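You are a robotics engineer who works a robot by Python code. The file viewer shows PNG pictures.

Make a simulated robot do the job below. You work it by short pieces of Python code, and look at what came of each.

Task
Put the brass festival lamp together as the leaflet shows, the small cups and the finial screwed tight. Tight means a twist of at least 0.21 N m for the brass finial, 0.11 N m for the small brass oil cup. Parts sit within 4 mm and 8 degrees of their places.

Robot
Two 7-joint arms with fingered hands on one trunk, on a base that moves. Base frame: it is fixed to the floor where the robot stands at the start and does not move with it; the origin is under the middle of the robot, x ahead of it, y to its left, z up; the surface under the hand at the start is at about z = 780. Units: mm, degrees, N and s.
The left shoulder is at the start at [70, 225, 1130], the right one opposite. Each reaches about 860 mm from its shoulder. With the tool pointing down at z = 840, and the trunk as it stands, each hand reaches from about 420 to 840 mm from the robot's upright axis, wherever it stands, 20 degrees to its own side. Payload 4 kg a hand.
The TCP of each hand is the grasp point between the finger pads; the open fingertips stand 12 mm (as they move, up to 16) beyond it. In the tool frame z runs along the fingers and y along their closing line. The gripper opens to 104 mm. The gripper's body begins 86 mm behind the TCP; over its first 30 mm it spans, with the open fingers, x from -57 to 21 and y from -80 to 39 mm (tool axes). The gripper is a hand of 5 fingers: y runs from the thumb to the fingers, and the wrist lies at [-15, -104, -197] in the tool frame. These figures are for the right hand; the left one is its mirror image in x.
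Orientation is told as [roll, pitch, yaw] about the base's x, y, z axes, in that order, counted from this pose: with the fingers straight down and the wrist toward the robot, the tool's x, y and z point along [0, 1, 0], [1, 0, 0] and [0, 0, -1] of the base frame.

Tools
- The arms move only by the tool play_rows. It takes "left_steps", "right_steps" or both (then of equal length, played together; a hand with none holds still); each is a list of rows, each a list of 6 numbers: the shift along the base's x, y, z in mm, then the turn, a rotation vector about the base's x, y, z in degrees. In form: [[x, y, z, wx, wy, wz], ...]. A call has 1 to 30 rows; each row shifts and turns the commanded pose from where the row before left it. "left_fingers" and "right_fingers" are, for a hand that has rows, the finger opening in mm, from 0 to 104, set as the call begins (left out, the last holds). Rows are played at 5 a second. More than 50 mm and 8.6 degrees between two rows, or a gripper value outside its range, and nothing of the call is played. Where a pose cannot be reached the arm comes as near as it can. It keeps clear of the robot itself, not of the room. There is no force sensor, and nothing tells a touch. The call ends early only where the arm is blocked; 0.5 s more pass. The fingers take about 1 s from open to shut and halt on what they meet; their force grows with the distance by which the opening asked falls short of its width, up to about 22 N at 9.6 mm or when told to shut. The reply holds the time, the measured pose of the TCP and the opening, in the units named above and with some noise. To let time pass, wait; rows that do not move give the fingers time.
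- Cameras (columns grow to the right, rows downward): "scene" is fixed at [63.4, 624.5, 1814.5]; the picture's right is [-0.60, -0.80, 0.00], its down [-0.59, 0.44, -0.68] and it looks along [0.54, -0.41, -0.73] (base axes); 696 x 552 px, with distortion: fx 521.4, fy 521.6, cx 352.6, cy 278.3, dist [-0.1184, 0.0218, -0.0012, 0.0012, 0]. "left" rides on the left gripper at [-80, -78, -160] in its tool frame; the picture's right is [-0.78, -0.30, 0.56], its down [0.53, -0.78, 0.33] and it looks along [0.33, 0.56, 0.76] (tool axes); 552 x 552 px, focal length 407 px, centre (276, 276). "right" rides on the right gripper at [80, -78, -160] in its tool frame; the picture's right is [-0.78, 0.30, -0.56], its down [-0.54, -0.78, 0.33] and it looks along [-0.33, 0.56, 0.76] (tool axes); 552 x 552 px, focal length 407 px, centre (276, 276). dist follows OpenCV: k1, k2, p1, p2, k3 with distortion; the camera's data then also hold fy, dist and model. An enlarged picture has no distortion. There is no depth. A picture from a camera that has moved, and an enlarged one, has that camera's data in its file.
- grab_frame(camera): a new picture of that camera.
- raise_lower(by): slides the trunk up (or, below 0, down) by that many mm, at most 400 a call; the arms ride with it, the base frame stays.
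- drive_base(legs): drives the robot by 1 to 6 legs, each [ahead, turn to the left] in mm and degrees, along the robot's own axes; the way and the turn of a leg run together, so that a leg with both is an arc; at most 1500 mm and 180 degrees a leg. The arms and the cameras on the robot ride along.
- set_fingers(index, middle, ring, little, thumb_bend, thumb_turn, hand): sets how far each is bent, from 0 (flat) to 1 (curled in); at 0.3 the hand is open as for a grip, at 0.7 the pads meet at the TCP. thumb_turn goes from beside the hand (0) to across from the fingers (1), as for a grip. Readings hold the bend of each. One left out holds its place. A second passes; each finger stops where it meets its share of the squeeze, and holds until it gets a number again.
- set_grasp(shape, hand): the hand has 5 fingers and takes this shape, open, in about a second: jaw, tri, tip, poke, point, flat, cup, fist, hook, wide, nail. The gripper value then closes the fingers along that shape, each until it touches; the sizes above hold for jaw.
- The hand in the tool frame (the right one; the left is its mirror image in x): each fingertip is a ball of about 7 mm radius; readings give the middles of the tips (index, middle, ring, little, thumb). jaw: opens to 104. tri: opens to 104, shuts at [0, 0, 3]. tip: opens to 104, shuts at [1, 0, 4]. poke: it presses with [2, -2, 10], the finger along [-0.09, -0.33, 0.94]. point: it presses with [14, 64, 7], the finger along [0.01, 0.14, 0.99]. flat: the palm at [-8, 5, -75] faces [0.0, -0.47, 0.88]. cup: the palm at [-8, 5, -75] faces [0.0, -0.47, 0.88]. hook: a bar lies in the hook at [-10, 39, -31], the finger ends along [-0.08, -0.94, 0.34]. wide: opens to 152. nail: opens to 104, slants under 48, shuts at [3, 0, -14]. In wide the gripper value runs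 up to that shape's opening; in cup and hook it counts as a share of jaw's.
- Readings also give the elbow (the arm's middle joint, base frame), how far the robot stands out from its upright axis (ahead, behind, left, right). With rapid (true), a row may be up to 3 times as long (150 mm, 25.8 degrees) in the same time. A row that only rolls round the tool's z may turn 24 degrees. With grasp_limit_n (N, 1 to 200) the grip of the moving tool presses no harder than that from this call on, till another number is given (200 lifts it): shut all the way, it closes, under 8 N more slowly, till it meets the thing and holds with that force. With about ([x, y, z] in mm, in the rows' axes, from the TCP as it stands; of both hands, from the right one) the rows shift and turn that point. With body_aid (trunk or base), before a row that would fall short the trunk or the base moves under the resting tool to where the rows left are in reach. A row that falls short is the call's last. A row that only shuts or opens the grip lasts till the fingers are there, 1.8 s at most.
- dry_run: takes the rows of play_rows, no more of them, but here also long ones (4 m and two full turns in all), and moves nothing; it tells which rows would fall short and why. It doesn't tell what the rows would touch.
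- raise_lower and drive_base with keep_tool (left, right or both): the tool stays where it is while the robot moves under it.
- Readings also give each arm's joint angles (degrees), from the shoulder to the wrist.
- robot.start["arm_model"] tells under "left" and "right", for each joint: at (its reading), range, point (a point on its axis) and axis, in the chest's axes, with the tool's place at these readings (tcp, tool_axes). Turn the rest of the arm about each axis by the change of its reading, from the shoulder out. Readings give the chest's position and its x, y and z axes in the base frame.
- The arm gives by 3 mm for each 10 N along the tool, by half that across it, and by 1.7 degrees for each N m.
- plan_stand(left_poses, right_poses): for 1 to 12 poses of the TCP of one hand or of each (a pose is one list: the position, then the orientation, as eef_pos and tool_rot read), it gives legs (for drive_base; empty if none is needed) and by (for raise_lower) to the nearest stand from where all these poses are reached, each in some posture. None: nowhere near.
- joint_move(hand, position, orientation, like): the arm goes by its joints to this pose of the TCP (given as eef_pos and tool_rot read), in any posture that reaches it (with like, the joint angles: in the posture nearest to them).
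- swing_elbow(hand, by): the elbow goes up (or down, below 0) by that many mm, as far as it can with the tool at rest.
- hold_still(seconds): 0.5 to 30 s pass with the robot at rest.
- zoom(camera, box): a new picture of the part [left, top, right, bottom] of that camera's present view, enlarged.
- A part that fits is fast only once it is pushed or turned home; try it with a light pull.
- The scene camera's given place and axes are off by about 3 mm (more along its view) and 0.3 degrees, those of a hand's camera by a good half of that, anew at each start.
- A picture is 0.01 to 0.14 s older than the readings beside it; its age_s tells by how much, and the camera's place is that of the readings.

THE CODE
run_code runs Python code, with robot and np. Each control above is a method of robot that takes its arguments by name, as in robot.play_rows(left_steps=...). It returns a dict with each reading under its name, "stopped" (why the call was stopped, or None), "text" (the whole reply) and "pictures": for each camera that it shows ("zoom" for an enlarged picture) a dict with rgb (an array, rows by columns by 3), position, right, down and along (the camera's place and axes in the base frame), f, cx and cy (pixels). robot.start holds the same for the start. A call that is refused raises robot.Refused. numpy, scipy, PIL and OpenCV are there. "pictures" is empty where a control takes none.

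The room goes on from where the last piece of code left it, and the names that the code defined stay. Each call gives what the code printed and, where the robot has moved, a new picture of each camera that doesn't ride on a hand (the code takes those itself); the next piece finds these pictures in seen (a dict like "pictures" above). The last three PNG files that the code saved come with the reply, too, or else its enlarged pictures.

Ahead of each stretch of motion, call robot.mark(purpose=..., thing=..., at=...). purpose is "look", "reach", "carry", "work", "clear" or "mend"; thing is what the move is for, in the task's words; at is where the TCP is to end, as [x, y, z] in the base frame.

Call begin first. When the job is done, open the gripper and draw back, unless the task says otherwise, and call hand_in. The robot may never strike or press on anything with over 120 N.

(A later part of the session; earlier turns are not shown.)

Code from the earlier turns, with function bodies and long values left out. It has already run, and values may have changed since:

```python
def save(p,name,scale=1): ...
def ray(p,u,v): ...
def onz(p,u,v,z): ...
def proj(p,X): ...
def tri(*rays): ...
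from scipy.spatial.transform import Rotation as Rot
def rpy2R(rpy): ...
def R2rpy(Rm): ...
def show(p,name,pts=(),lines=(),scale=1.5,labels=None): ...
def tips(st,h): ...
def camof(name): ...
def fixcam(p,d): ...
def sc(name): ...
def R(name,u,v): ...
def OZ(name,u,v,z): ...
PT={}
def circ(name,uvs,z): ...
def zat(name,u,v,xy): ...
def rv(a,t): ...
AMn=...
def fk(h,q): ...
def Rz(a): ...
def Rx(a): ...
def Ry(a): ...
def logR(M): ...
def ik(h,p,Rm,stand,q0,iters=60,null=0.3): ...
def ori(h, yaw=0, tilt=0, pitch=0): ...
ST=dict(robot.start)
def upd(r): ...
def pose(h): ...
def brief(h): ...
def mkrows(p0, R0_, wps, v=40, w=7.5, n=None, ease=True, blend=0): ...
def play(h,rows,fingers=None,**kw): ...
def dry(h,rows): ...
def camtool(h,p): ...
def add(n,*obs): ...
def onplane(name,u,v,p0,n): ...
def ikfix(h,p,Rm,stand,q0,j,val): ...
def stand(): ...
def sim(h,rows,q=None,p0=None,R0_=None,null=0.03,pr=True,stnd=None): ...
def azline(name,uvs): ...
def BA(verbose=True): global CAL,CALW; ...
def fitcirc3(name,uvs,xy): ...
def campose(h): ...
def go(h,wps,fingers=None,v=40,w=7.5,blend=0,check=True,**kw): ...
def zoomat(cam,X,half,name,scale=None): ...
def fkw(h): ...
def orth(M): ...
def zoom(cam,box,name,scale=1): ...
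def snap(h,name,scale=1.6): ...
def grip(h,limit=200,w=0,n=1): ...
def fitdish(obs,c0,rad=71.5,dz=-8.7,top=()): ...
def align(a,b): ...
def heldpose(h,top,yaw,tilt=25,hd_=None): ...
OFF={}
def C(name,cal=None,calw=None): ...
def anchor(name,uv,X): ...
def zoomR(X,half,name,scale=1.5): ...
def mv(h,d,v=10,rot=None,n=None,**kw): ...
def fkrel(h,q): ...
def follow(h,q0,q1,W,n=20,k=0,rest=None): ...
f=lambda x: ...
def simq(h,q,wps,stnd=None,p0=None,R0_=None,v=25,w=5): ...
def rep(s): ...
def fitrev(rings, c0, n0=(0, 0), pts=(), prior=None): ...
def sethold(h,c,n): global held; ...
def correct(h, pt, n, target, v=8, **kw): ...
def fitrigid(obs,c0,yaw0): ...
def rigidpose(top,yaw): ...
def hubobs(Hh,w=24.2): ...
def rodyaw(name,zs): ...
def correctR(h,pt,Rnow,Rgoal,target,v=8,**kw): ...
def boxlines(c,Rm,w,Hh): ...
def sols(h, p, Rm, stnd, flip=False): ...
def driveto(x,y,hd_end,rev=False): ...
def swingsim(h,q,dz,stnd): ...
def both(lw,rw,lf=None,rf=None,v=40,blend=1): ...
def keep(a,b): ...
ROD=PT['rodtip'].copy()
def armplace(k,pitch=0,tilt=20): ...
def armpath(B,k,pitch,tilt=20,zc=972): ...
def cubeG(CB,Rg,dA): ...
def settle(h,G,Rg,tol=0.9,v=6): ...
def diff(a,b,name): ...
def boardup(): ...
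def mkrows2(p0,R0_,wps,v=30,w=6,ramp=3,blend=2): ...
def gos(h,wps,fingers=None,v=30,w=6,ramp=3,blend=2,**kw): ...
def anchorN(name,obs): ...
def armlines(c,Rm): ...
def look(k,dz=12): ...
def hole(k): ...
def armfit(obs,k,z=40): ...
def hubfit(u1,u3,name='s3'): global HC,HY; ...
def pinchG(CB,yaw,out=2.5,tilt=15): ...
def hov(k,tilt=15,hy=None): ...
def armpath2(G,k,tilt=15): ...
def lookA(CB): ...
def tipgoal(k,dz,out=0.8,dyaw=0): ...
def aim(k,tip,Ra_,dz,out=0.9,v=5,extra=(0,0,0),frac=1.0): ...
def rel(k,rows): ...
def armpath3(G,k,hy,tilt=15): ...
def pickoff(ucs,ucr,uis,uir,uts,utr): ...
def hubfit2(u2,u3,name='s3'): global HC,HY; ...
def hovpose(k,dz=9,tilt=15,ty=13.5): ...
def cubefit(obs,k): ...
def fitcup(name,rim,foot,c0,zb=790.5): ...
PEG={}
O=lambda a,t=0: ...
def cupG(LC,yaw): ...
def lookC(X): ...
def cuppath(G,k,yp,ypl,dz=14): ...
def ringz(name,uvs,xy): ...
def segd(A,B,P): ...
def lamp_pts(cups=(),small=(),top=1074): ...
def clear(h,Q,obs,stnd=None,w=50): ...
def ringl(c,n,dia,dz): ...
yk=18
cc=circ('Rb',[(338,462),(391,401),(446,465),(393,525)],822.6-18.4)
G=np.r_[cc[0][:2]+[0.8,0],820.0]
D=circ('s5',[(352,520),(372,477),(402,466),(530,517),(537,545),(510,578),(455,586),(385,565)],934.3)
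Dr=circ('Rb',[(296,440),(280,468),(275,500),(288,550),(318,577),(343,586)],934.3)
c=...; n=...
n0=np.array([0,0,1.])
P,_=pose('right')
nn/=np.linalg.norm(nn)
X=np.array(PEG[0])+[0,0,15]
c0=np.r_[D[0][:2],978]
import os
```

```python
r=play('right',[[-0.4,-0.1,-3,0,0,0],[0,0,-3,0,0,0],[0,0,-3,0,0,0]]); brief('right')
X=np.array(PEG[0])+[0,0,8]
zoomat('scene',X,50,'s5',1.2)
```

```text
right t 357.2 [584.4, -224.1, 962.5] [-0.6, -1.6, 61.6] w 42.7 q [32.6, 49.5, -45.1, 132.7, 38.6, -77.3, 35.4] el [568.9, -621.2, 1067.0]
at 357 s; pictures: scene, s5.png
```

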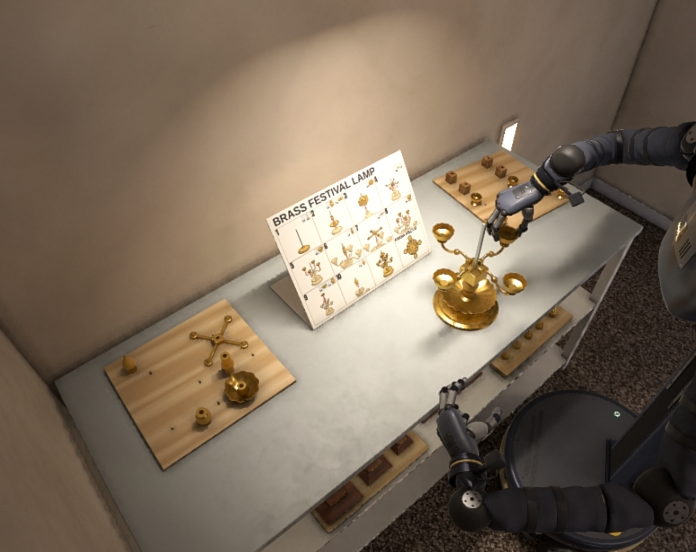

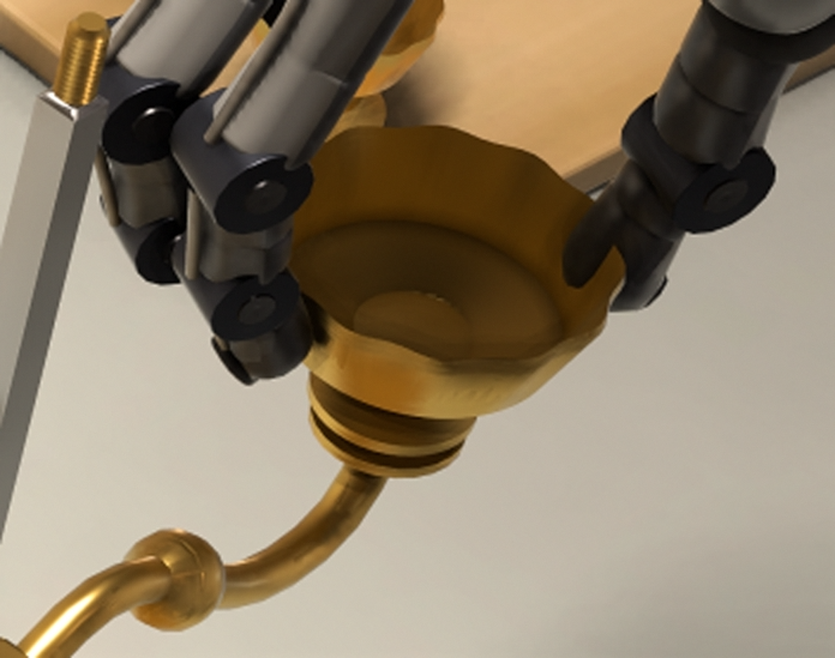

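```python
r=play('right',[[0,0,-2.7,0,0,0],[0,0,-2.3,0,0,0]]); brief('right')
zoomat('scene',X,50,'s5',1.0)
zoomat('scene',np.array([800,455,815.]),115,'s2',1.5); OFF.pop('s2',None)
print(AMn['right']['rng'].round(), PT)
```

```text
right t 357.9 [586.1, -223.4, 959.1] [-0.6, -1.7, 61.6] w 42.2 q [32.1, 49.4, -45.3, 132.1, 38.0, -76.6, 35.2] el [568.3, -622.9, 1066.1]
[[ -66.  170.]
 [ -23.  147.]
 [-147.  147.]
 [   2.  144.]
 [-164.  164.]
 [-115.  115.]
 [-172.  172.]] {'crosshole': array([852.6 , 447.53, 801.81]), 'stud1': array([896.69, 398.1 , 804.18]), 'stud2': array([902.51, 491.29, 804.17]), 'stud3': array([803.14, 403.97, 804.35]), 'stud4': array([809.33, 497.15, 804.18]), 'sleeve': array([762.23, 466.19, 847.85]), 'topdish': array([694.25, 467.63, 811.98]), 'svase': array([678.34, 571.39, 827.43]), 'pegL1': array([699.52, 528.2 , 795.79]), 'pegL2': array([703.76, 638.56, 795.68]), 'pegL3': array([873.63, 451.94, 795.8 ]), 'hub': array([925.44, 594.61, 816.8 ]), 'cornL': array([963.64, 372.19, 788.57]), 'A1peg': array([ 962.26, -540.58,  840.32]), 'A2peg': array([ 897.41, -536.08,  840.34]), 'A1ball': array([ 965.25, -490.13,  827.64]), 'A2ball': array([ 900.3 , -486.2 ,  827.66]), 'A1cube': array([ 967.42, -449.64,  833.61]), 'A2cube': array([ 902.67, -445.71,  833.67]), 'A3cube': array([ 956.81, -608.43,  833.66]), 'pegR1': array([ 816.94, -447.65,  795.68]), 'cornR': array([ 691.86, -386.55,  788.59]), 'cornR2': array([1009.71, -406.18,  788.59]), 'leafL': array([745.3 , 241.14, 780.86]), 'leafR': array([ 771.14, -176.25,  780.91]), 'dish': array([798.52, 609.92, 810.8 ]), 'lvase': array([673.01, 662.98, 836.61]), 'fintip': array([903.84, 655.3 , 845.88]), 'rodtip': array([ 575.47, -115.19, 1074.04]), 'boss': array([ 575.44, -115.26,  816.98])}
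at 358 s; pictures: scene, s5.png, s2.png
```

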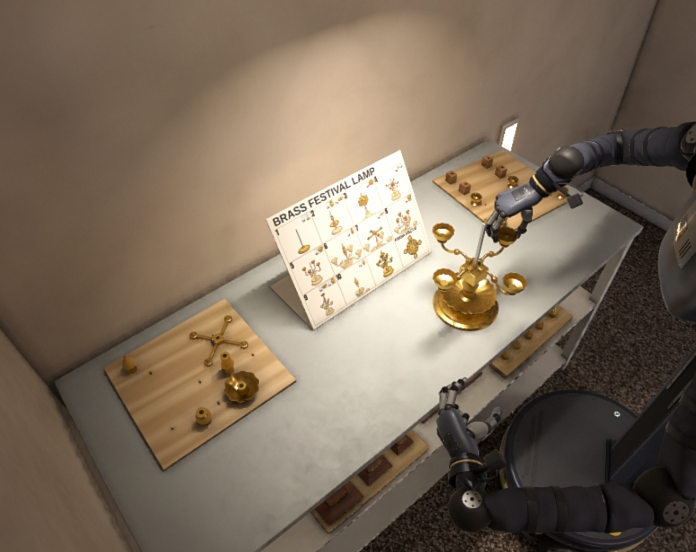

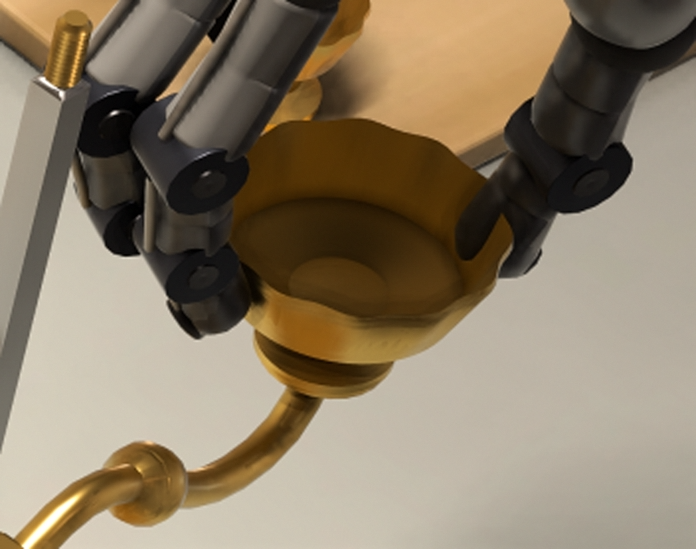

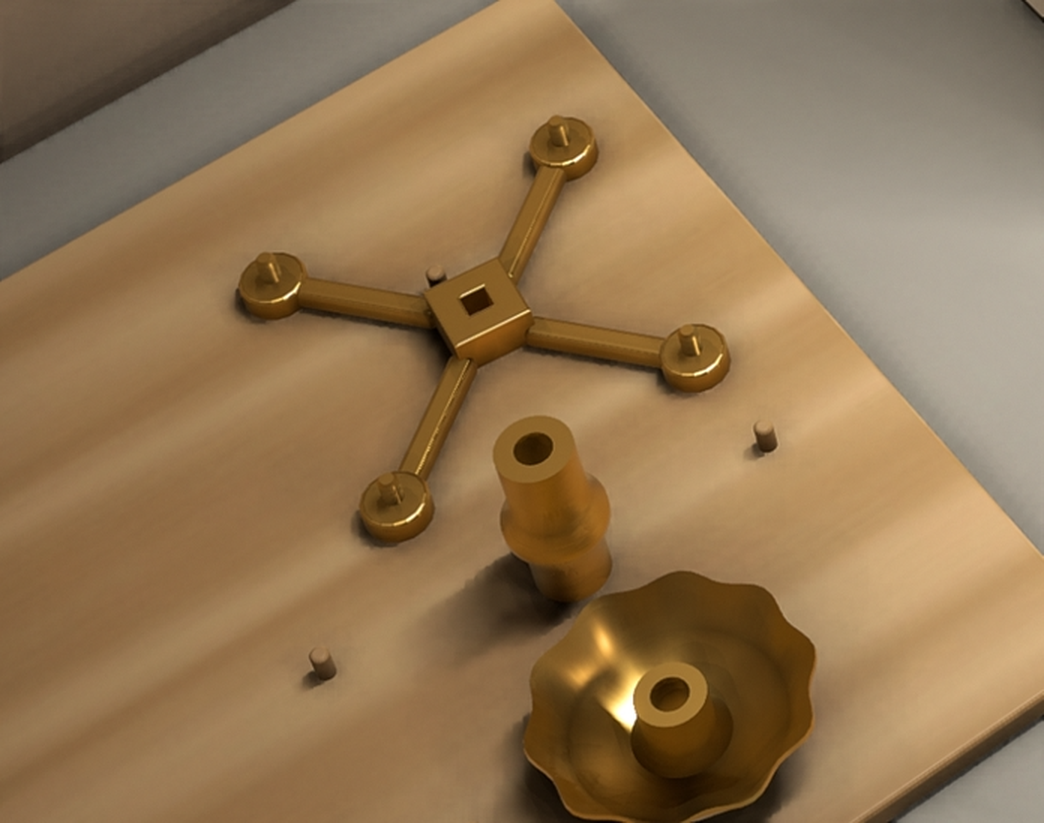

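```python
print(ST['trunk travel left (down, up)'])
def best(h,p,Rm,st):
    o=sols(h,p,Rm,st); return (round(o[0][0]),o[0][1].round(),o[0][2].round()) if o else (-99,None,None)
import itertools,time
t0=time.time()
for y,hd_,zc in itertools.product((-110,-20),(-10,-28),(1050,1150)):
    st=(123-0.062*y,y,hd_,zc); out=[]
    out.append(('slv',[best('left',[762,466.5,840],ori('left',a,25),st)[0] for a in (20,60)]))
    out.append(('crs',best('left',[852.6,447.5,798],ori('left',86.3,20),st)[0]))
    for a in (91.4,1.4,-45,-88.5):
        out.append((a,[best('left',[575.5,-115.2,z],ori('left',a,22),st)[0] for z in (1128,975)]))
    print(np.round(st),out)
print(time.time()-t0)
```

```text
[-744.0, 196.0]
[ 130. -110.  -10. 1050.] [('slv', [53, 60]), ('crs', 43), (91.4, [5, 5]), (1.4, [27, 9]), (-45, [35, 23]), (-88.5, [20, 31])]
[ 130. -110.  -10. 1150.] [('slv', [50, 66]), ('crs', 43), (91.4, [1, 12]), (1.4, [14, 6]), (-45, [27, 20]), (-88.5, [28, 38])]
[ 130. -110.  -28. 1050.] [('slv', [35, 36]), ('crs', 40), (91.4, [-99, 3]), (1.4, [15, -99]), (-45, [27, 10]), (-88.5, [20, 30])]
[ 130. -110.  -28. 1150.] [('slv', [45, 48]), ('crs', 53), (91.4, [-99, 11]), (1.4, [2, -99]), (-45, [15, 6]), (-88.5, [30, 27])]
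[ 124.  -20.  -10. 1050.] [('slv', [60, 48]), ('crs', 33), (91.4, [1, 2]), (1.4, [30, 20]), (-45, [38, 31]), (-88.5, [22, 34])]
[ 124.  -20.  -10. 1150.] [('slv', [63, 53]), ('crs', 41), (91.4, [-99, 8]), (1.4, [25, 17]), (-45, [35, 28]), (-88.5, [30, 40])]
[ 124.  -20.  -28. 1050.] [('slv', [36, 31]), ('crs', 40), (91.4, [-99, 2]), (1.4, [20, 6]), (-45, [32, 16]), (-88.5, [24, 37])]
[ 124.  -20.  -28. 1150.] [('slv', [45, 42]), ('crs', 43), (91.4, [-99, 9]), (1.4, [11, 3]), (-45, [20, 12]), (-88.5, [33, 34])]
6.740743398666382
at 358 s; pictures: none, as the robot has not moved
```

```python
pp,RR,Pj,A=fk('left',[0,0,0,2,0,0,0]); print(np.linalg.norm(Pj[3]-Pj[1]),np.linalg.norm(Pj[5]-Pj[3]),Pj.round(),pp.round())
for y in (-20,40,90):
    x=123-0.062*y
    for zc in (1030,1130):
        o=[]
        for hd_ in (-10,-30):
            st=(x,y,hd_,zc); o.append((hd_,[best('left',[902.5,656.5,818],ori('left',35,0,pt_),st)[0] for pt_ in (0,15,30)]))
        o2=[]
        for hd_ in (0,15,30):
            st=(x,y,hd_,zc); o2.append((hd_,[best('right',c_,O(a),st)[0] for c_,a in (([835,-605,818],-35),([700,-680,818],-45))]))
        print(y,zc,'finial',o,'cups',o2)
```

```text
330.53137024470254 310.61751627513854 [[  70.  155.    0.]
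 [  70.  225.    0.]
 [  70.  225.  -99.]
 [  90.  225. -330.]
 [  73.  225. -430.]
 [  81.  225. -640.]
 [  83.  225. -695.]] [  53.  210. -862.]
-20 1030 finial [(-10, [-99, -99, 21]), (-30, [-99, -99, 37])] cups [(0, [27, 51]), (15, [48, 41]), (30, [44, 30])]
-20 1130 finial [(-10, [-99, -99, -99]), (-30, [-99, -99, 13])] cups [(0, [12, 58]), (15, [43, 53]), (30, [50, 42])]
40 1030 finial [(-10, [-99, 19, 44]), (-30, [-99, 40, 55])] cups [(0, [-99, 43]), (15, [21, 51]), (30, [30, 38])]
40 1130 finial [(-10, [-99, -99, 28]), (-30, [-99, 29, 44])] cups [(0, [-99, 37]), (15, [-99, 47]), (30, [20, 45])]
90 1030 finial [(-10, [-99, 38, 54]), (-30, [26, 54, 64])] cups [(0, [-99, -99]), (15, [-99, 27]), (30, [-99, 19])]
90 1130 finial [(-10, [-99, 26, 42]), (-30, [11, 46, 56])] cups [(0, [-99, -99]), (15, [-99, 13]), (30, [-99, -99])]
at 358 s; pictures: none, as the robot has not moved
```

```python
STUD=[ROD[:2]+66*np.array([np.cos(np.radians(46.45+90*k)),np.sin(np.radians(46.45+90*k))]) for k in range(4)]; print(np.round(STUD,1))
def sweep(h,q,P,st,sgn,step=5,mmin=8,maxa=200):
    x,y,hd_,zc=st; Rb=Rz(hd_); o=np.array([x,y,zc]); q=np.array(q,float); lo,hi=AMn[h]['rng'].T
    pl,Rl,_,_=fk(h,q); Q=[q]; a=0
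    while a<maxa:
        Rl=Rz(sgn*step)@Rl
        for _ in range(3):
            pp,RR,Pj,A=fk(h,q); e=np.r_[(pl-pp)/300,logR(Rl@RR.T)]; J=np.r_[np.cross(A,pp-Pj).T/300,A.T]
            q=q+np.degrees(J.T@np.linalg.solve(J@J.T+1e-4*np.eye(6),e))
        if np.minimum(q-lo,hi-q).min()<mmin or abs(q[5])<12 or np.abs(q-Q[-1]).max()>5*step: break
        Q.append(q); a+=step
    return a,Q
def rng_(h,P,st,yaw0):
    res=[]
    o=sols(h,P,ori(h,yaw0),st)
    if not o: return None
    q0=o[0][1]
    for dz in (-120,-60,0,60,120):
        q=swingsim(h,q0,dz,st) if dz else q0
        a,Qa=sweep(h,q,P,st,1); b,Qb=sweep(h,q,P,st,-1); el=fk(h,q)[2][3][2]+st[3]
        res.append((a+b,yaw0+a,yaw0-b,round(el)))
    return max(res)
t0=time.time()
for y,hd_,zc in [(-110,0,1100),(-110,0,1200),(-110,0,1300),(-110,-10,1200),(-110,12,1200),(-20,0,1200),(-20,12,1200),(-20,12,1100),(-200,10,1200),(-352,34,1250)]:
    st=(123-0.062*y,y,hd_,zc); print(np.round(st),[rng_('right',np.r_[s_,1024],st,45) for s_ in STUD])
print(time.time()-t0)
```

```text
[[ 620.9  -67.4]
 [ 527.6  -69.7]
 [ 530.  -163. ]
 [ 623.3 -160.7]]
[ 130. -110.    0. 1100.] [(225, 155, -70, 1274), (255, 175, -80, 1309), (270, 175, -95, 1277), (260, 155, -105, 1254)]
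[ 130. -110.    0. 1200.] [(220, 165, -55, 1284), (250, 190, -60, 1317), (150, 195, 45, 1289), (220, 165, -55, 1268)]
[ 130. -110.    0. 1300.] [(205, 180, -25, 1271), (220, 215, -5, 1273), (230, 220, -10, 1266), (205, 180, -25, 1266)]
[ 130. -110.  -10. 1200.] [(200, 155, -45, 1245), (230, 180, -50, 1315), (235, 180, -55, 1289), (220, 155, -65, 1270)]
[ 130. -110.   12. 1200.] [(225, 180, -45, 1283), (0, 45, 45, 1320), None, (230, 180, -50, 1265)]
[ 124.  -20.    0. 1200.] [(220, 165, -55, 1268), (150, 190, 40, 1289), (145, 190, 45, 1262), (220, 160, -60, 1255)]
[ 124.  -20.   12. 1200.] [(230, 180, -50, 1265), (0, 45, 45, 1283), None, (265, 185, -80, 1256)]
[ 124.  -20.   12. 1100.] [(260, 165, -95, 1246), (0, 45, 45, 1267), (0, 45, 45, 1219), (190, 150, -40, 1157)]
[ 135. -200.   10. 1200.] [(230, 175, -55, 1297), (255, 200, -55, 1341), (160, 205, 45, 1321), (230, 180, -50, 1284)]
[ 145. -352.   34. 1250.] [(245, 195, -50, 1338), (265, 220, -45, 1362), (230, 235, 5, 1292), (220, 205, -15, 1283)]
9.402584314346313
at 358 s; pictures: none, as the robot has not moved
```

```python
M1=(128,-110,-5,1080)
def camR(h,cpos,T,roll,off=12):
    m=np.array([1 if h=='right' else -1,1,1.]); ct=np.array([80,-78,-160.])*m
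    al=np.array([-0.33,0.56,0.76])*m; ri=np.array([-0.78,0.30,-0.56]) if h=='right' else np.array([-0.78,-0.30,0.56])
    d=al*np.cos(np.radians(off))-(1 if h=='right' else -1)*ri*np.sin(np.radians(off)); d/=np.linalg.norm(d)
    v=np.array(T,float)-cpos; v/=np.linalg.norm(v)
    Rm=Rot.from_rotvec(v*roll,degrees=True).as_matrix()@align(ori(h,np.degrees(np.arctan2(v[1],v[0])))@d,v)@ori(h,np.degrees(np.arctan2(v[1],v[0])))
    return np.array(cpos)-Rm@ct,Rm
def rel(P,Rm,sa,sb):
    A=Rz(sb[2]-sa[2]); return A@(np.array(P)-[sa[0],sa[1],sa[3]])+[sb[0],sb[1],sb[3]],A@Rm
P,Rm=pose('right'); S=stand(); res=[]
for cp in ([450,-420,1110],[490,-450,1110],[430,-460,1120],[530,-470,1110]):
    for roll in (-60,-30,0,30,60):
        Po,Ro=camR('right',np.array(cp,float),[575,-115,1030],roll,15)
        Pr,Rr=rel(Po,Ro,M1,S)
        w=[(P+[0,0,36],Rm),(P+[40,-50,90],Rm),(Pr,Rr)]
        s=simq('right',ST['right_joint angles'],w)
        print(cp,roll,Po.round(),Pr.round(),rep(s),list(clear('right',s['Q'][2:],lamp_pts(cups=[1,2,3]),w=74).items())[0])
```

```text
[450, -420, 1110] -60 [ 552. -254. 1114.] [ 559. -195. 1284.] q [ 55.  48. -17. 120. 118. -69. -78.] margins [ 98.  71. 102.   6.  46.  33.  94.] err 0 minJ6 53 el_end [ 622. -587. 1136.] ymax -587 zmin 1073 ('thumb', (53, 0))
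[450, -420, 1110] -30 [ 569. -267. 1093.] [ 581. -194. 1262.] q [ 48.  46. -15. 115. 119. -67. -58.] margins [ 98.  69. 102.   9.  45.  33. 114.] err 0 minJ6 54 el_end [ 611. -587. 1110.] ymax -587 zmin 1073 ('thumb', (54, 0))
[450, -420, 1110] 0 [ 573. -276. 1064.] [ 589. -199. 1233.] q [ 39.  47. -12. 114. 120. -62. -38.] margins [ 98.  70. 102.   9.  44.  33. 134.] err 0 minJ6 54 el_end [ 591. -604. 1085.] ymax -604 zmin 1073 ('thumb', (53, 0))
[450, -420, 1110] 30 [ 562. -278. 1035.] [ 582. -208. 1205.] q [ 28.  49.  -9. 117. 119. -55. -14.] margins [ 93.  72. 102.   9.  45.  33. 136.] err 0 minJ6 52 el_end [ 563. -635. 1065.] ymax -618 zmin 1065 ('thumb', (53, 0))
[450, -420, 1110] 60 [ 539. -274. 1015.] [ 562. -219. 1185.] q [ 15.  53.  -5. 124. 116. -46.  13.] margins [ 81.  72. 102.   9.  48.  33. 136.] err 0 minJ6 46 el_end [ 531. -675. 1061.] ymax -618 zmin 1061 ('thumb', (53, 0))
[490, -450, 1110] -60 [ 568. -271. 1117.] [ 583. -198. 1286.] q [ 56.  44. -17. 110. 125. -78. -88.] margins [ 98.  67. 102.   8.  39.  33.  84.] err 0 minJ6 52 el_end [ 626. -565. 1132.] ymax -565 zmin 1073 ('thumb', (53, 0))
[490, -450, 1110] -30 [ 587. -281. 1095.] [ 603. -194. 1264.] q [ 52.  42. -16. 103. 125. -77. -67.] margins [ 98.  65. 102.   9.  39.  33. 105.] err 0 minJ6 56 el_end [ 619. -558. 1112.] ymax -558 zmin 1073 ('thumb', (53, 0))
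[490, -450, 1110] 0 [ 592. -289. 1066.] [ 612. -197. 1235.] q [ 45.  42. -14. 102. 126. -73. -45.] margins [ 98.  65. 102.   9.  38.  33. 127.] err 0 minJ6 58 el_end [ 604. -570. 1088.] ymax -570 zmin 1073 ('thumb', (52, 0))
[490, -450, 1110] 30 [ 581. -293. 1037.] [ 607. -207. 1207.] q [ 35.  44. -12. 105. 126. -66. -22.] margins [ 98.  67. 102.   9.  38.  33. 136.] err 0 minJ6 59 el_end [ 581. -599. 1066.] ymax -599 zmin 1066 ('thumb', (53, 0))
[490, -450, 1110] 60 [ 558. -292. 1017.] [ 589. -221. 1187.] q [ 24.  49.  -9. 112. 124. -58.   5.] margins [ 90.  72. 102.   9.  40.  33. 136.] err 0 minJ6 58 el_end [ 552. -641. 1056.] ymax -618 zmin 1056 ('thumb', (52, 0))
[430, -460, 1120] -60 [ 534. -295. 1125.] [ 571. -238. 1294.] q [ 51.  54. -10. 120. 126. -71. -81.] margins [ 98.  72. 102.   6.  38.  33.  91.] err 0 minJ6 49 el_end [ 611. -626. 1143.] ymax -618 zmin 1073 ('thumb', (53, 0))
[430, -460, 1120] -30 [ 551. -308. 1103.] [ 592. -237. 1273.] q [ 45.  52.  -9. 115. 127. -69. -61.] margins [ 98.  72. 102.   9.  37.  33. 111.] err 0 minJ6 51 el_end [ 602. -624. 1120.] ymax -617 zmin 1073 ('thumb', (54, 0))
[430, -460, 1120] 0 [ 554. -317. 1074.] [ 601. -242. 1244.] q [ 35.  53.  -6. 114. 128. -64. -41.] margins [ 94.  72. 102.   9.  36.  33. 131.] err 0 minJ6 52 el_end [ 581. -642. 1098.] ymax -618 zmin 1073 ('thumb', (53, 0))
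[430, -460, 1120] 30 [ 543. -319. 1046.] [ 594. -251. 1215.] q [ 22.  56.  -2. 117. 129. -56. -19.] margins [ 86.  72. 102.   9.  35.  33. 136.] err 0 minJ6 50 el_end [ 551. -674. 1084.] ymax -618 zmin 1073 ('thumb', (53, 0))
[430, -460, 1120] 60 [ 521. -315. 1026.] [ 574. -262. 1195.] q [  6.  59.   6. 124. 127. -47.   7.] margins [ 72.  72. 102.   9.  37.  33. 136.] err 0 minJ6 47 el_end [ 515. -713. 1084.] ymax -618 zmin 1073 ('thumb', (53, 0))
[530, -470, 1110] -60 [ 585. -283. 1118.] [ 604. -196. 1288.] q [ 59.  40. -18.  99. 129. -87. -95.] margins [ 98.  63. 102.   9.  35.  28.  77.] err 0 minJ6 52 el_end [ 632. -539. 1135.] ymax -539 zmin 1073 ('thumb', (53, 0))
[530, -470, 1110] -30 [ 605. -291. 1096.] [ 624. -190. 1266.] q [ 57.  37. -17.  92. 129. -87. -73.] margins [ 98.  60. 102.   9.  35.  28.  99.] err 0 minJ6 57 el_end [ 628. -527. 1120.] ymax -527 zmin 1073 ('thumb', (53, 0))
[530, -470, 1110] 0 [ 611. -298. 1067.] [ 633. -192. 1237.] q [ 51.  37. -17.  90. 129. -83. -51.] margins [ 98.  60. 102.   9.  35.  32. 121.] err 0 minJ6 61 el_end [ 616. -535. 1098.] ymax -535 zmin 1073 ('thumb', (52, 0))
[530, -470, 1110] 30 [ 601. -303. 1039.] [ 629. -202. 1208.] q [ 43.  40. -15.  93. 129. -77. -27.] margins [ 98.  63. 102.   9.  35.  33. 136.] err 0 minJ6 63 el_end [ 597. -563. 1074.] ymax -563 zmin 1073 ('thumb', (53, 0))
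[530, -470, 1110] 60 [ 579. -305. 1018.] [ 612. -217. 1188.] q [ 32.  44. -13. 101. 128. -69.   0.] margins [ 98.  67. 102.   9.  36.  33. 136.] err 0 minJ6 65 el_end [ 572. -606. 1059.] ymax -606 zmin 1059 ('thumb', (53, 0))
at 358 s; pictures: none, as the robot has not moved
```

```python
S=stand(); ql=ST['left_joint angles']; Pl,Rl=pose('left')
def W(pr,st): return Rz(st[2])@np.array([pr[0],pr[1],0.])+[st[0],st[1],st[3]+pr[2]]
def radii(h,q):
    pp,RR,Pj,A=fk(h,q); f=lambda p:(round(np.hypot(*p[:2])),round(np.degrees(np.arctan2(p[1],p[0]))),round(p[2])); return dict(el=f(Pj[3]),wr=f(Pj[5]),tcp=f(pp))
print(radii('left',ql))
SLV=np.array([762.2,466.4,838.5]); CRS=np.array([852.6,447.5,798.])
for pr,ya in (((470,250,-200),10),((480,200,-180),0),((490,280,-180),20)):
    s=simq('left',ql,[(W(pr,S),ori('left',S[2]+ya,25))]); print(pr,rep(s),radii('left',s['q']))
    Mh=(128,-110,-5,1350)
    s1=simq('left',s['q'],[(SLV+[0,0,35+270],ori('left',20,25))],stnd=Mh); print('   slv',rep(s1))
    s2=simq('left',s1['q'],[(SLV,ori('left',20,25)),(SLV+[0,0,60],ori('left',20,25)),([640,150,1100],ori('left',-15,25)),([575.5,-115.2,1140],ori('left',-40,25)),([575.5,-115.2,973],ori('left',-40,25))],stnd=M1); print('   rod',rep(s2),clear('left',s2['Q'],lamp_pts(cups=[0,1,2,3],top=930),stnd=M1,w=50))
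    s3=simq('left',s2['q'],[([605,-80,1020],ori('left',-40,25)),([640,100,1050],ori('left',0,25)),([790,380,900],ori('left',75,25)),(CRS+[0,0,30],ori('left',86,25)),(CRS,ori('left',86,25))],stnd=M1); print('   crs',rep(s3))
    for yc in (1.5,-88.5):
        s4=simq('left',s3['q'],[(CRS+[0,0,60],ori('left',86,25)),([740,300,1000],ori('left',40,25)),([640,100,1100],ori('left',(yc+20)/2,25)),([575.5,-115.2,1100],ori('left',yc,25)),([575.5,-115.2,990],ori('left',yc,25))],stnd=M1); print('   crs-rod',yc,rep(s4))
```

```text
{'el': (445, 76, -255), 'wr': (659, 52, -299), 'tcp': (520, 35, -320)}
(470, 250, -200) q [ 16.  62. -10. 132.  56. -73.  62.] margins [ 58.  61. 136.  12.  43.  26. 110.] err 0 minJ6 57 el_end [ -41.  148. 1105.] ymax 148 zmin 999 {'el': (532, 76, -145), 'wr': (479, 43, -28), 'tcp': (532, 28, -200)}
   slv q [ 42.  63. -10.  55.  76. -67.   4.] margins [ 69.  76. 137.  12.  85.  42. 110.] err 0 minJ6 61 el_end [ 357.  391. 1251.] ymax 417 zmin 1216
   rod q [ 60.  33. -39. 120.  76. -86.  43.] margins [ 86.  49. 108.  24.  73.  13. 123.] err 0 minJ6 65 el_end [483. 256. 950.] ymax 411 zmin 950 {'rest': (21, 38), 'mid': (35, 38), 'thumb': (36, 38), 'index': (40, 38), 'thumbb': (55, 38)}
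   crs q [ 55.  46. -35.  51.  18. -70.  97.] margins [105.  56. 108.  24.  81.  23.  75.] err 0 minJ6 70 el_end [440. 318. 955.] ymax 405 zmin 955
   crs-rod 1.5 q [  70.   30.  -50.  133.   53. -105.   95.] margins [86. 48. 97. 11. 91.  2. 75.] err 0 minJ6 70 el_end [509. 235. 991.] ymax 404 zmin 964
   crs-rod -88.5 q [  67.   20.  -38.   92.  101. -103.   -6.] margins [ 90.  39. 109.  41.  57.   7.  75.] err 0 minJ6 70 el_end [520. 183. 970.] ymax 406 zmin 964
(480, 200, -180) q [ 30.  54. -19. 129.  60. -79.  55.] margins [ 64.  61. 128.  15.  43.  26. 117.] err 0 minJ6 61 el_end [  18.  157. 1089.] ymax 157 zmin 999 {'el': (524, 69, -161), 'wr': (479, 38, -8), 'tcp': (520, 23, -180)}
   slv q [ 41.  63.  -9.  55.  76. -68.   4.] margins [ 78.  77. 128.  15.  85.  36. 117.] err 0 minJ6 64 el_end [ 358.  389. 1249.] ymax 412 zmin 1197
   rod q [ 59.  33. -39. 120.  75. -87.  43.] margins [ 86.  49. 108.  24.  73.  13. 123.] err 0 minJ6 65 el_end [483. 254. 948.] ymax 410 zmin 948 {'rest': (21, 38), 'mid': (35, 38), 'thumb': (36, 38), 'index': (40, 38), 'thumbb': (55, 38)}
   crs q [ 54.  46. -34.  51.  17. -70.  96.] margins [105.  56. 108.  24.  81.  22.  76.] err 0 minJ6 70 el_end [440. 317. 954.] ymax 404 zmin 954
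   crs-rod 1.5 q [  70.   30.  -50.  133.   53. -105.   95.] margins [86. 47. 97. 11. 91.  1. 76.] err 0 minJ6 70 el_end [509. 234. 989.] ymax 403 zmin 962
   crs-rod -88.5 q [  66.   20.  -38.   92.  101. -103.   -6.] margins [ 90.  39. 109.  41.  57.   7.  76.] err 0 minJ6 70 el_end [519. 182. 968.] ymax 405 zmin 962
(490, 280, -180) q [ 22.  65. -12. 130.  54. -76.  71.] margins [ 57.  61. 135.  14.  43.  26. 101.] err 0 minJ6 55 el_end [ -39.  158. 1124.] ymax 158 zmin 999 {'el': (541, 75, -125), 'wr': (491, 43, -8), 'tcp': (564, 30, -180)}
   slv q [ 42.  64. -12.  55.  78. -67.   4.] margins [ 72.  72. 135.  14.  85.  39. 101.] err 0 minJ6 59 el_end [ 356.  392. 1253.] ymax 423 zmin 1236
   rod q [ 60.  34. -40. 120.  76. -86.  44.] margins [ 86.  49. 107.  24.  73.  14. 123.] err 0 minJ6 64 el_end [483. 258. 952.] ymax 413 zmin 952 {'rest': (21, 38), 'mid': (35, 38), 'thumb': (36, 38), 'index': (40, 38), 'thumbb': (55, 38)}
   crs q [ 55.  46. -36.  51.  18. -70.  97.] margins [105.  57. 107.  24.  81.  23.  75.] err 0 minJ6 70 el_end [440. 319. 957.] ymax 407 zmin 957
   crs-rod 1.5 q [  70.   30.  -51.  133.   53. -104.   95.] margins [86. 48. 96. 11. 91.  2. 75.] err 0 minJ6 70 el_end [509. 236. 993.] ymax 405 zmin 965
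   crs-rod -88.5 q [  67.   20.  -39.   92.  101. -102.   -6.] margins [ 90.  40. 108.  41.  57.   7.  75.] err 0 minJ6 70 el_end [520. 185. 971.] ymax 407 zmin 965
at 358 s; pictures: none, as the robot has not moved
```

```python
P,Rm=pose('right'); S=stand()
Po,Ro=camR('right',np.array([480,-470,1110.]),[575,-115,1030],0,15); Pr,Rr=rel(Po,Ro,M1,S); print(Po,Pr)
w=[(P+[0,0,36],Rm),(P+[35,-45,95],Rm),(Pr,Rr)]
s=simq('right',ST['right_joint angles'],w); print(rep(s),clear('right',s['Q'],lamp_pts(cups=[1,2,3]),w=74))
robot.mark(purpose='clear',thing='large oil cup',at=[float(x) for x in Pr])
play('right',[[0]*6],fingers=74)
gos('right',w,v=36,w=7)
zoomat('scene',np.array([575,-115,950.]),160,'s5',1.4)
print(ST['stands out'])
```

```text
[ 583.75 -310.11 1068.1 ] [ 619.48 -218.43 1237.7 ]
q [ 43.  44. -11. 102. 128. -74. -46.] margins [ 98.  67. 102.   9.  36.  33. 126.] err 0 minJ6 57 el_end [ 599. -586. 1087.] ymax -586 zmin 1073 {'thumb': (20, 0), 'index': (29, 0), 'mid': (31, 0), 'index2': (45, 1), 'rest': (62, 0)}
right t 363.5 [618.1, -218.0, 1236.9] [-3.1, -49.7, 123.7] w 72.3 q [42.4, 43.6, -10.3, 102.3, 127.5, -74.3, -46.2] el [596.9, -583.9, 1087.5]
[530.0, 270.0, 571.0, 526.0]
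at 364 s; pictures: scene, s5.png
```

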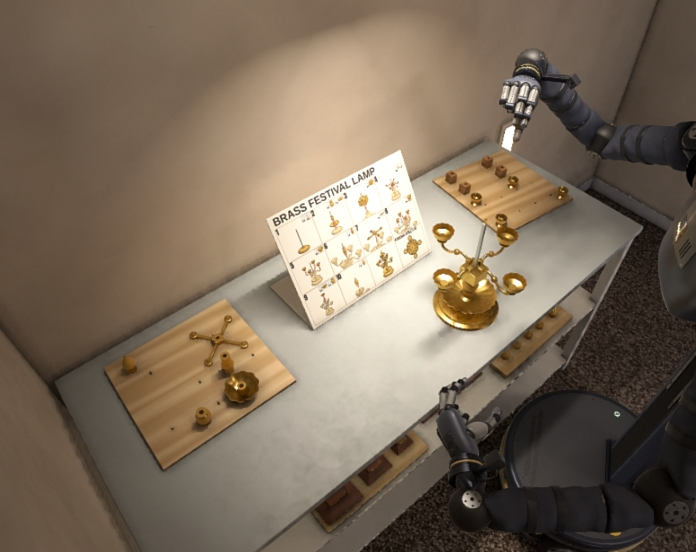

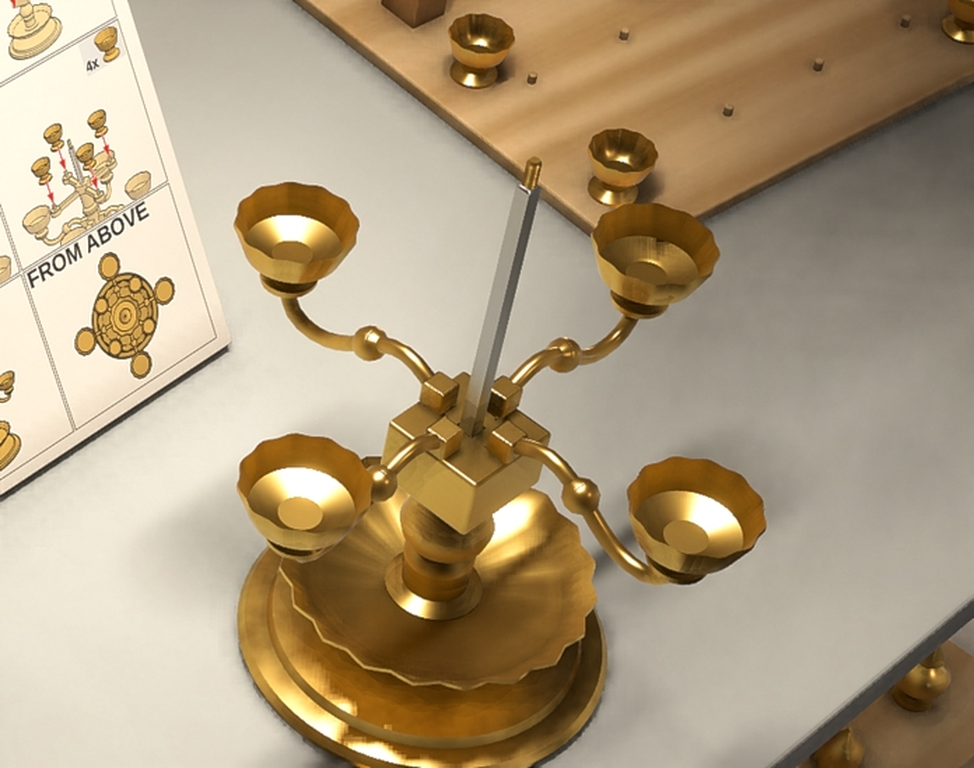

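```python
robot.mark(purpose='reach',thing='sleeve',at=[762.,466.,838.])
r=upd(robot.raise_lower(by=100)); brief('right'); brief('left')
S=stand(); L=175; h0=np.radians(S[2]); x1,y1=S[0]-L*np.cos(h0),S[1]-L*np.sin(h0); az=np.degrees(np.arctan2(-110-y1,126-x1))
r=upd(robot.drive_base(legs=[[-L,0],[0,float(az-S[2])]])); print(r['stopped'],np.round(stand(),1))
if not r['stopped']:
    s_=stand(); dx,dy=126-s_[0],-110-s_[1]; e=np.degrees(np.arctan2(dy,dx))-s_[2]; print(e)
    r=upd(robot.drive_base(legs=[[float(np.hypot(dx,dy)),float(2*e)],[0,float(-5-s_[2]-2*e)]])); print(r['stopped'],np.round(stand(),1))
brief('right'); brief('left')
```

```text
right t 365.3 [618.3, -217.5, 1336.6] [-3.0, -49.6, 123.5] w 72.3 q [42.8, 44.4, -11.2, 102.3, 128.2, -73.5, -46.6] el [597.6, -589.6, 1187.8]
left t 365.3 [322.2, 135.3, 1030.5] [-75.8, -7.2, 10.9] w 66.9 q [4.3, 38.6, 5.7, 73.6, 121.1, -88.5, -19.4] el [-13.2, 67.1, 1096.2]
None [  -4.8 -450.5   69.1 1348.9]
-0.15937005500495616
None [ 130.1 -103.2   -3.9 1348.2]
right t 374.8 [590.1, -295.6, 1338.0] [-3.0, -49.6, 85.6] w 72.3 q [42.9, 44.3, -11.1, 102.3, 128.2, -73.7, -46.5] el [347.2, -571.5, 1186.5]
left t 374.8 [574.6, 167.5, 1030.3] [-75.9, -7.2, -27.2] w 66.9 q [4.4, 38.5, 5.8, 73.4, 121.2, -88.8, -19.4] el [267.7, 321.1, 1094.8]
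at 375 s; pictures: scene
```

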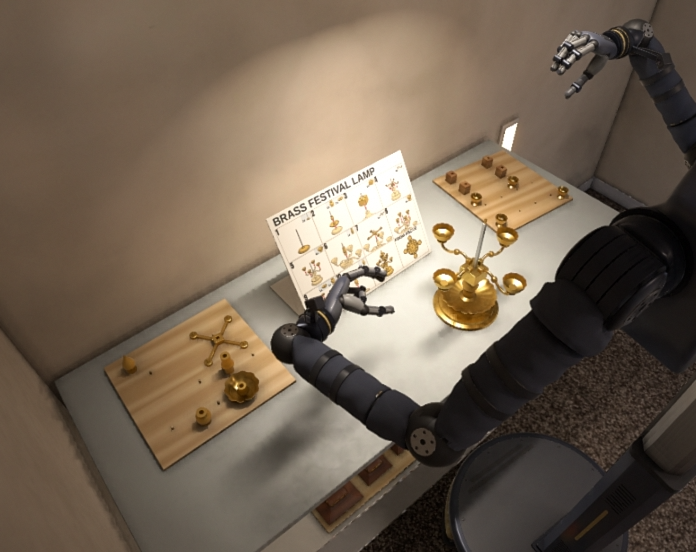

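```python
print(circ('s2',[(494,453),(510,423),(540,416),(566,430),(572,452),(556,477),(528,484),(503,474)],848.2))
print(circ('s2',[(513,449),(533,433),(553,447),(533,464)],848.2))
S=stand(); M1=(S[0],S[1],S[2],1085); dz=S[3]-1085
def gTCP(c,Rm): return np.array(c,float)-Rm@np.array([0,0,3.])
ya=20; RS=ori('left',ya,25); GS=gTCP([762.2,466.4,838.0],RS)
s1=simq('left',ST['left_joint angles'],[(GS+[0,0,40+dz],RS)]); print(rep(s1))
for yr in (-30,-45,-60):
    s2=simq('left',s1['q'],[(GS,RS),(GS+[0,0,60],RS),([660,180,1080],ori('left',-10,25)),([575.5,-115.2,1140],ori('left',yr,25)),([575.5,-115.2,973],ori('left',yr,25))],stnd=M1); print('   rod',rep(s2),clear('left',s2['Q'],lamp_pts(cups=[0,1,2,3],top=930),stnd=M1,w=50))
```

```text
(array([761.28, 466.42, 848.2 ]), np.float64(22.0), array([-0.4,  0.8,  0.1, -0.7, -0.2,  0.8,  0.1, -0.6]))
(array([761.69, 466.25, 848.2 ]), np.float64(10.6), array([ 0.1, -0.2,  0.1, -0.1]))
q [ 43.  63. -13.  57.  76. -67.   6.] margins [ 70.  62. 134.  55.  43.  26. 153.] err 0 minJ6 67 el_end [ 353.  400. 1249.] ymax 405 zmin 1104
   rod q [ 61.  32. -43. 124.  68. -86.  56.] margins [ 85.  48. 104.  20.  77.  14. 112.] err 0 minJ6 64 el_end [483. 264. 959.] ymax 417 zmin 959 {'rest': (23, 38), 'mid': (32, 38), 'thumb': (36, 38), 'index': (40, 38), 'palm2': (51, 38)}
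   rod q [ 60.  30. -40. 117.  78. -86.  37.] margins [ 87.  46. 107.  27.  74.  15. 128.] err 0 minJ6 64 el_end [484. 254. 951.] ymax 417 zmin 951 {'rest': (21, 38), 'mid': (35, 38), 'thumb': (36, 38), 'index': (40, 38), 'thumbb': (55, 38)}
   rod q [ 60.  27. -39. 108.  86. -89.  20.] margins [ 87.  43. 108.  36.  67.  14. 138.] err 0 minJ6 64 el_end [492. 235. 949.] ymax 417 zmin 949 {'rest': (21, 38), 'mid': (35, 38), 'thumb': (36, 38), 'index': (40, 38), 'palm2': (48, 38)}
at 375 s; pictures: none, as the robot has not moved
```

```python
GS=gTCP([761.8,466.3,838.0],RS)
robot.mark(purpose='reach',thing='sleeve',at=[float(x) for x in GS])
r=gos('left',[(GS+[0,0,40+dz],RS)],fingers=56,v=40,w=7.5)
if r and not r['stopped']:
    r=upd(robot.raise_lower(by=-float(dz))); brief('left'); brief('right'); print(stand())
    for n_ in('s5','Lb','Rb'): OFF.pop(n_,None)
    zoomat('left',GS,60,'Lb',1.7); zoomat('scene',GS+[0,0,10],70,'s5',1.4); zoomat('right',ROD-[0,0,45],110,'Rb',1.6)
```

```text
left t 378.1 [760.9, 468.5, 1145.1] [-25.1, 0.2, 20.0] w 56.1 q [42.6, 62.6, -11.6, 56.5, 75.9, -67.3, 5.4] el [352.8, 398.1, 1248.3]
left t 381.7 [761.5, 466.6, 881.9] [-25.1, 0.2, 20.0] w 56.1 q [42.8, 63.1, -12.4, 57.0, 76.5, -67.1, 5.9] el [351.9, 399.7, 986.0]
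right t 381.7 [589.2, -294.1, 1073.4] [-3.0, -49.6, 85.6] w 72.3 q [43.0, 44.4, -11.1, 102.3, 128.2, -73.7, -46.3] el [344.1, -570.2, 923.6]
(np.float64(130.1), np.float64(-103.5), np.float64(-3.8761991360029278), np.float64(1085.1))
at 382 s; pictures: scene, Lb.png, s5.png, Rb.png
```

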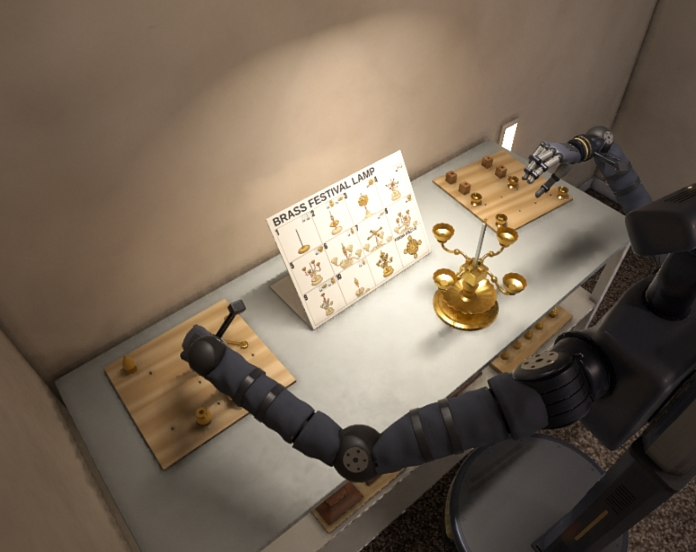

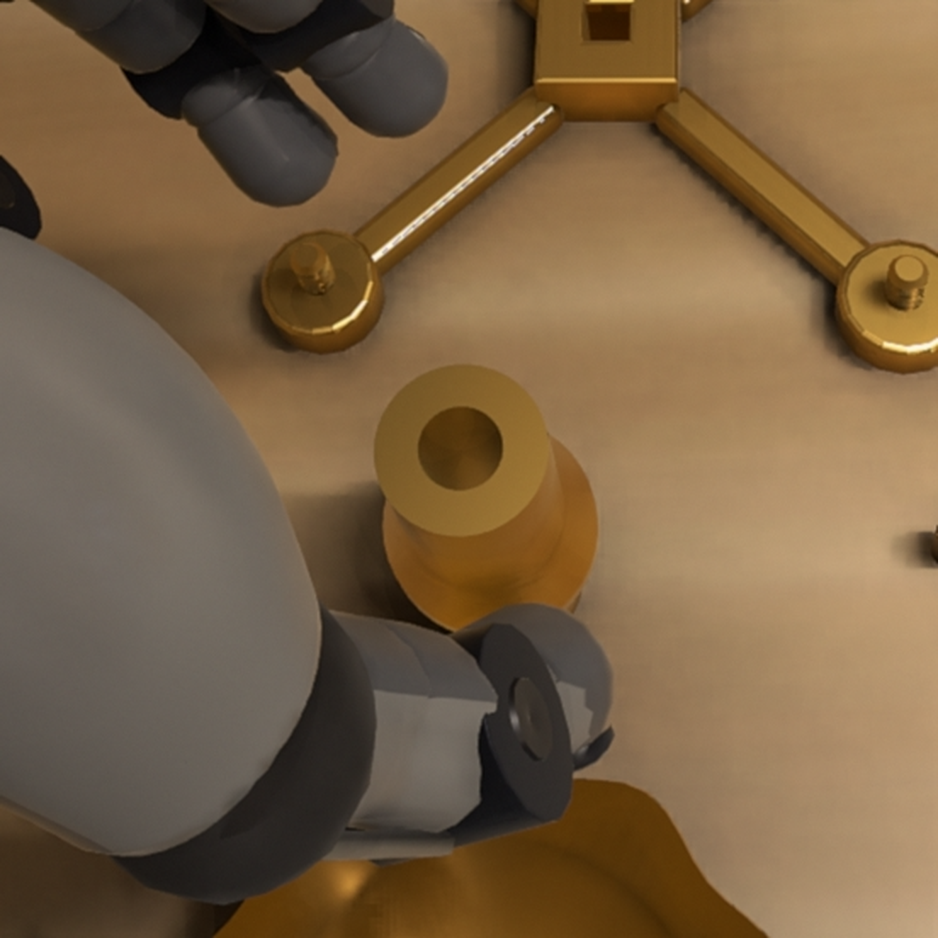

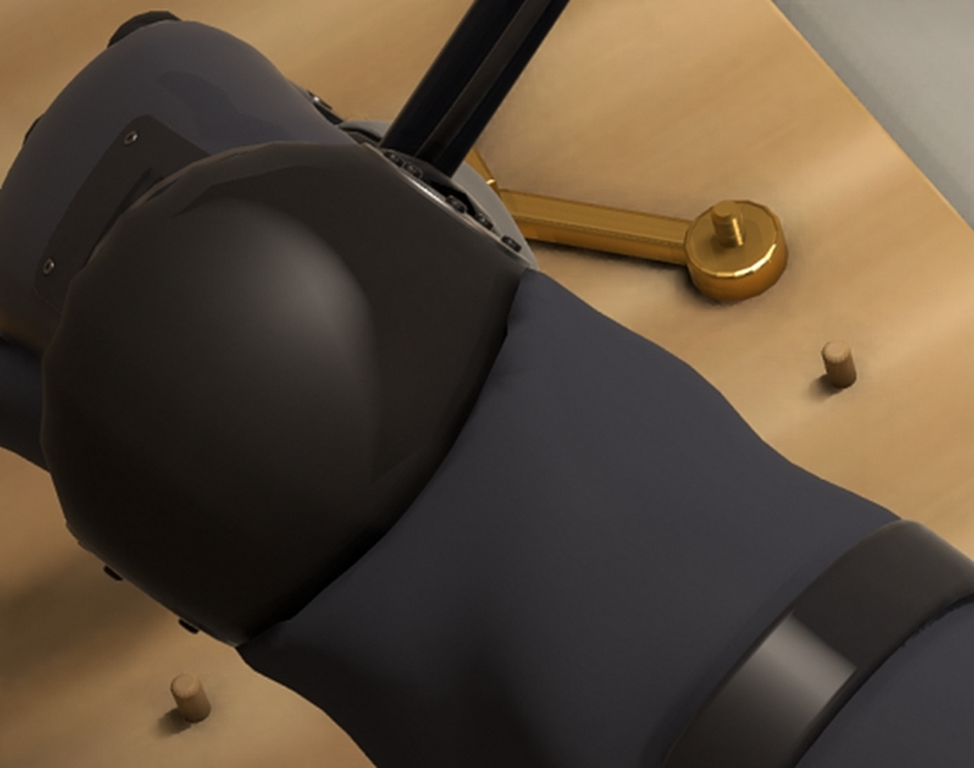

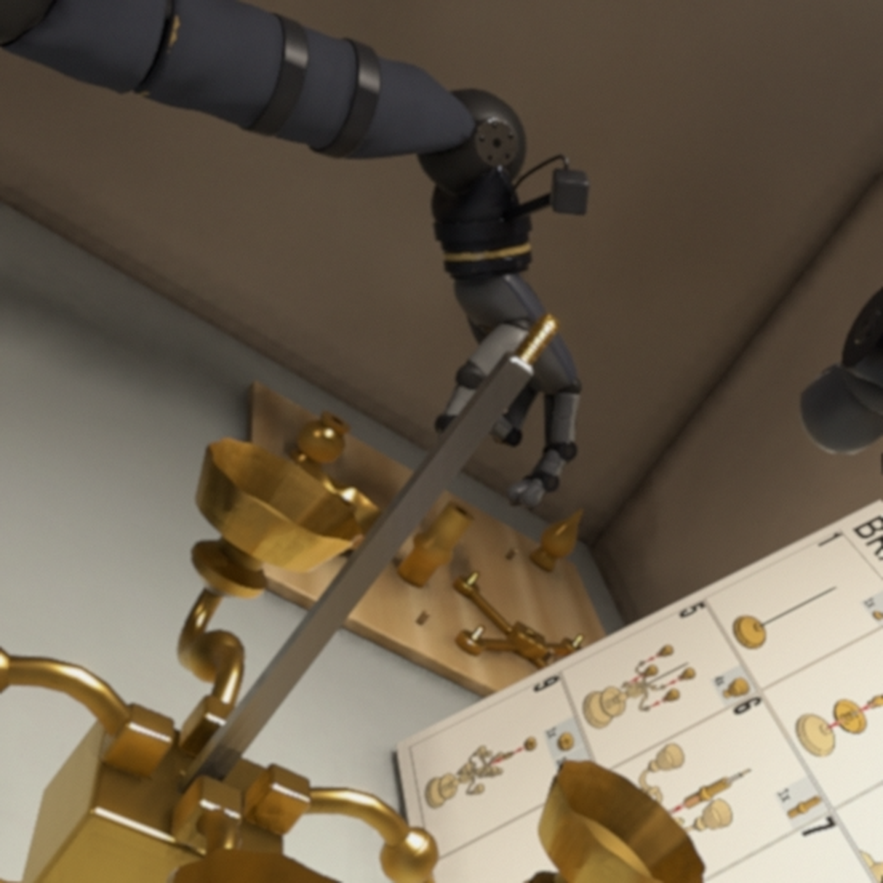

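```python
print(tri(R('s2',533,448),R('Lb',460.5,448)))
print(circ('Lb',[(374,448),(400,388),(462,364),(525,388),(550,450),(524,512),(463,536),(400,511)],848.2),circ('Lb',[(418,448),(460,405),(503,448),(461,490)],848.2))
zoomat('left',np.array([852.6,447.5,798]),75,'Lc',1.8)
zoomat('right',np.array([762,466,830.]),60,'Rc',1.4)
```

```text
(array([764.09, 465.35, 844.67]), [0.35, 0.35])
(array([762.73, 464.5 , 848.2 ]), np.float64(22.0), array([ 0. ,  0.2, -0.1, -0.1, -0. ,  0.2, -0. , -0.2])) (array([762.8 , 464.64, 848.2 ]), np.float64(10.7), array([-0.1,  0. , -0.1,  0.1]))
at 382 s; pictures: Lc.png, Rc.png
```

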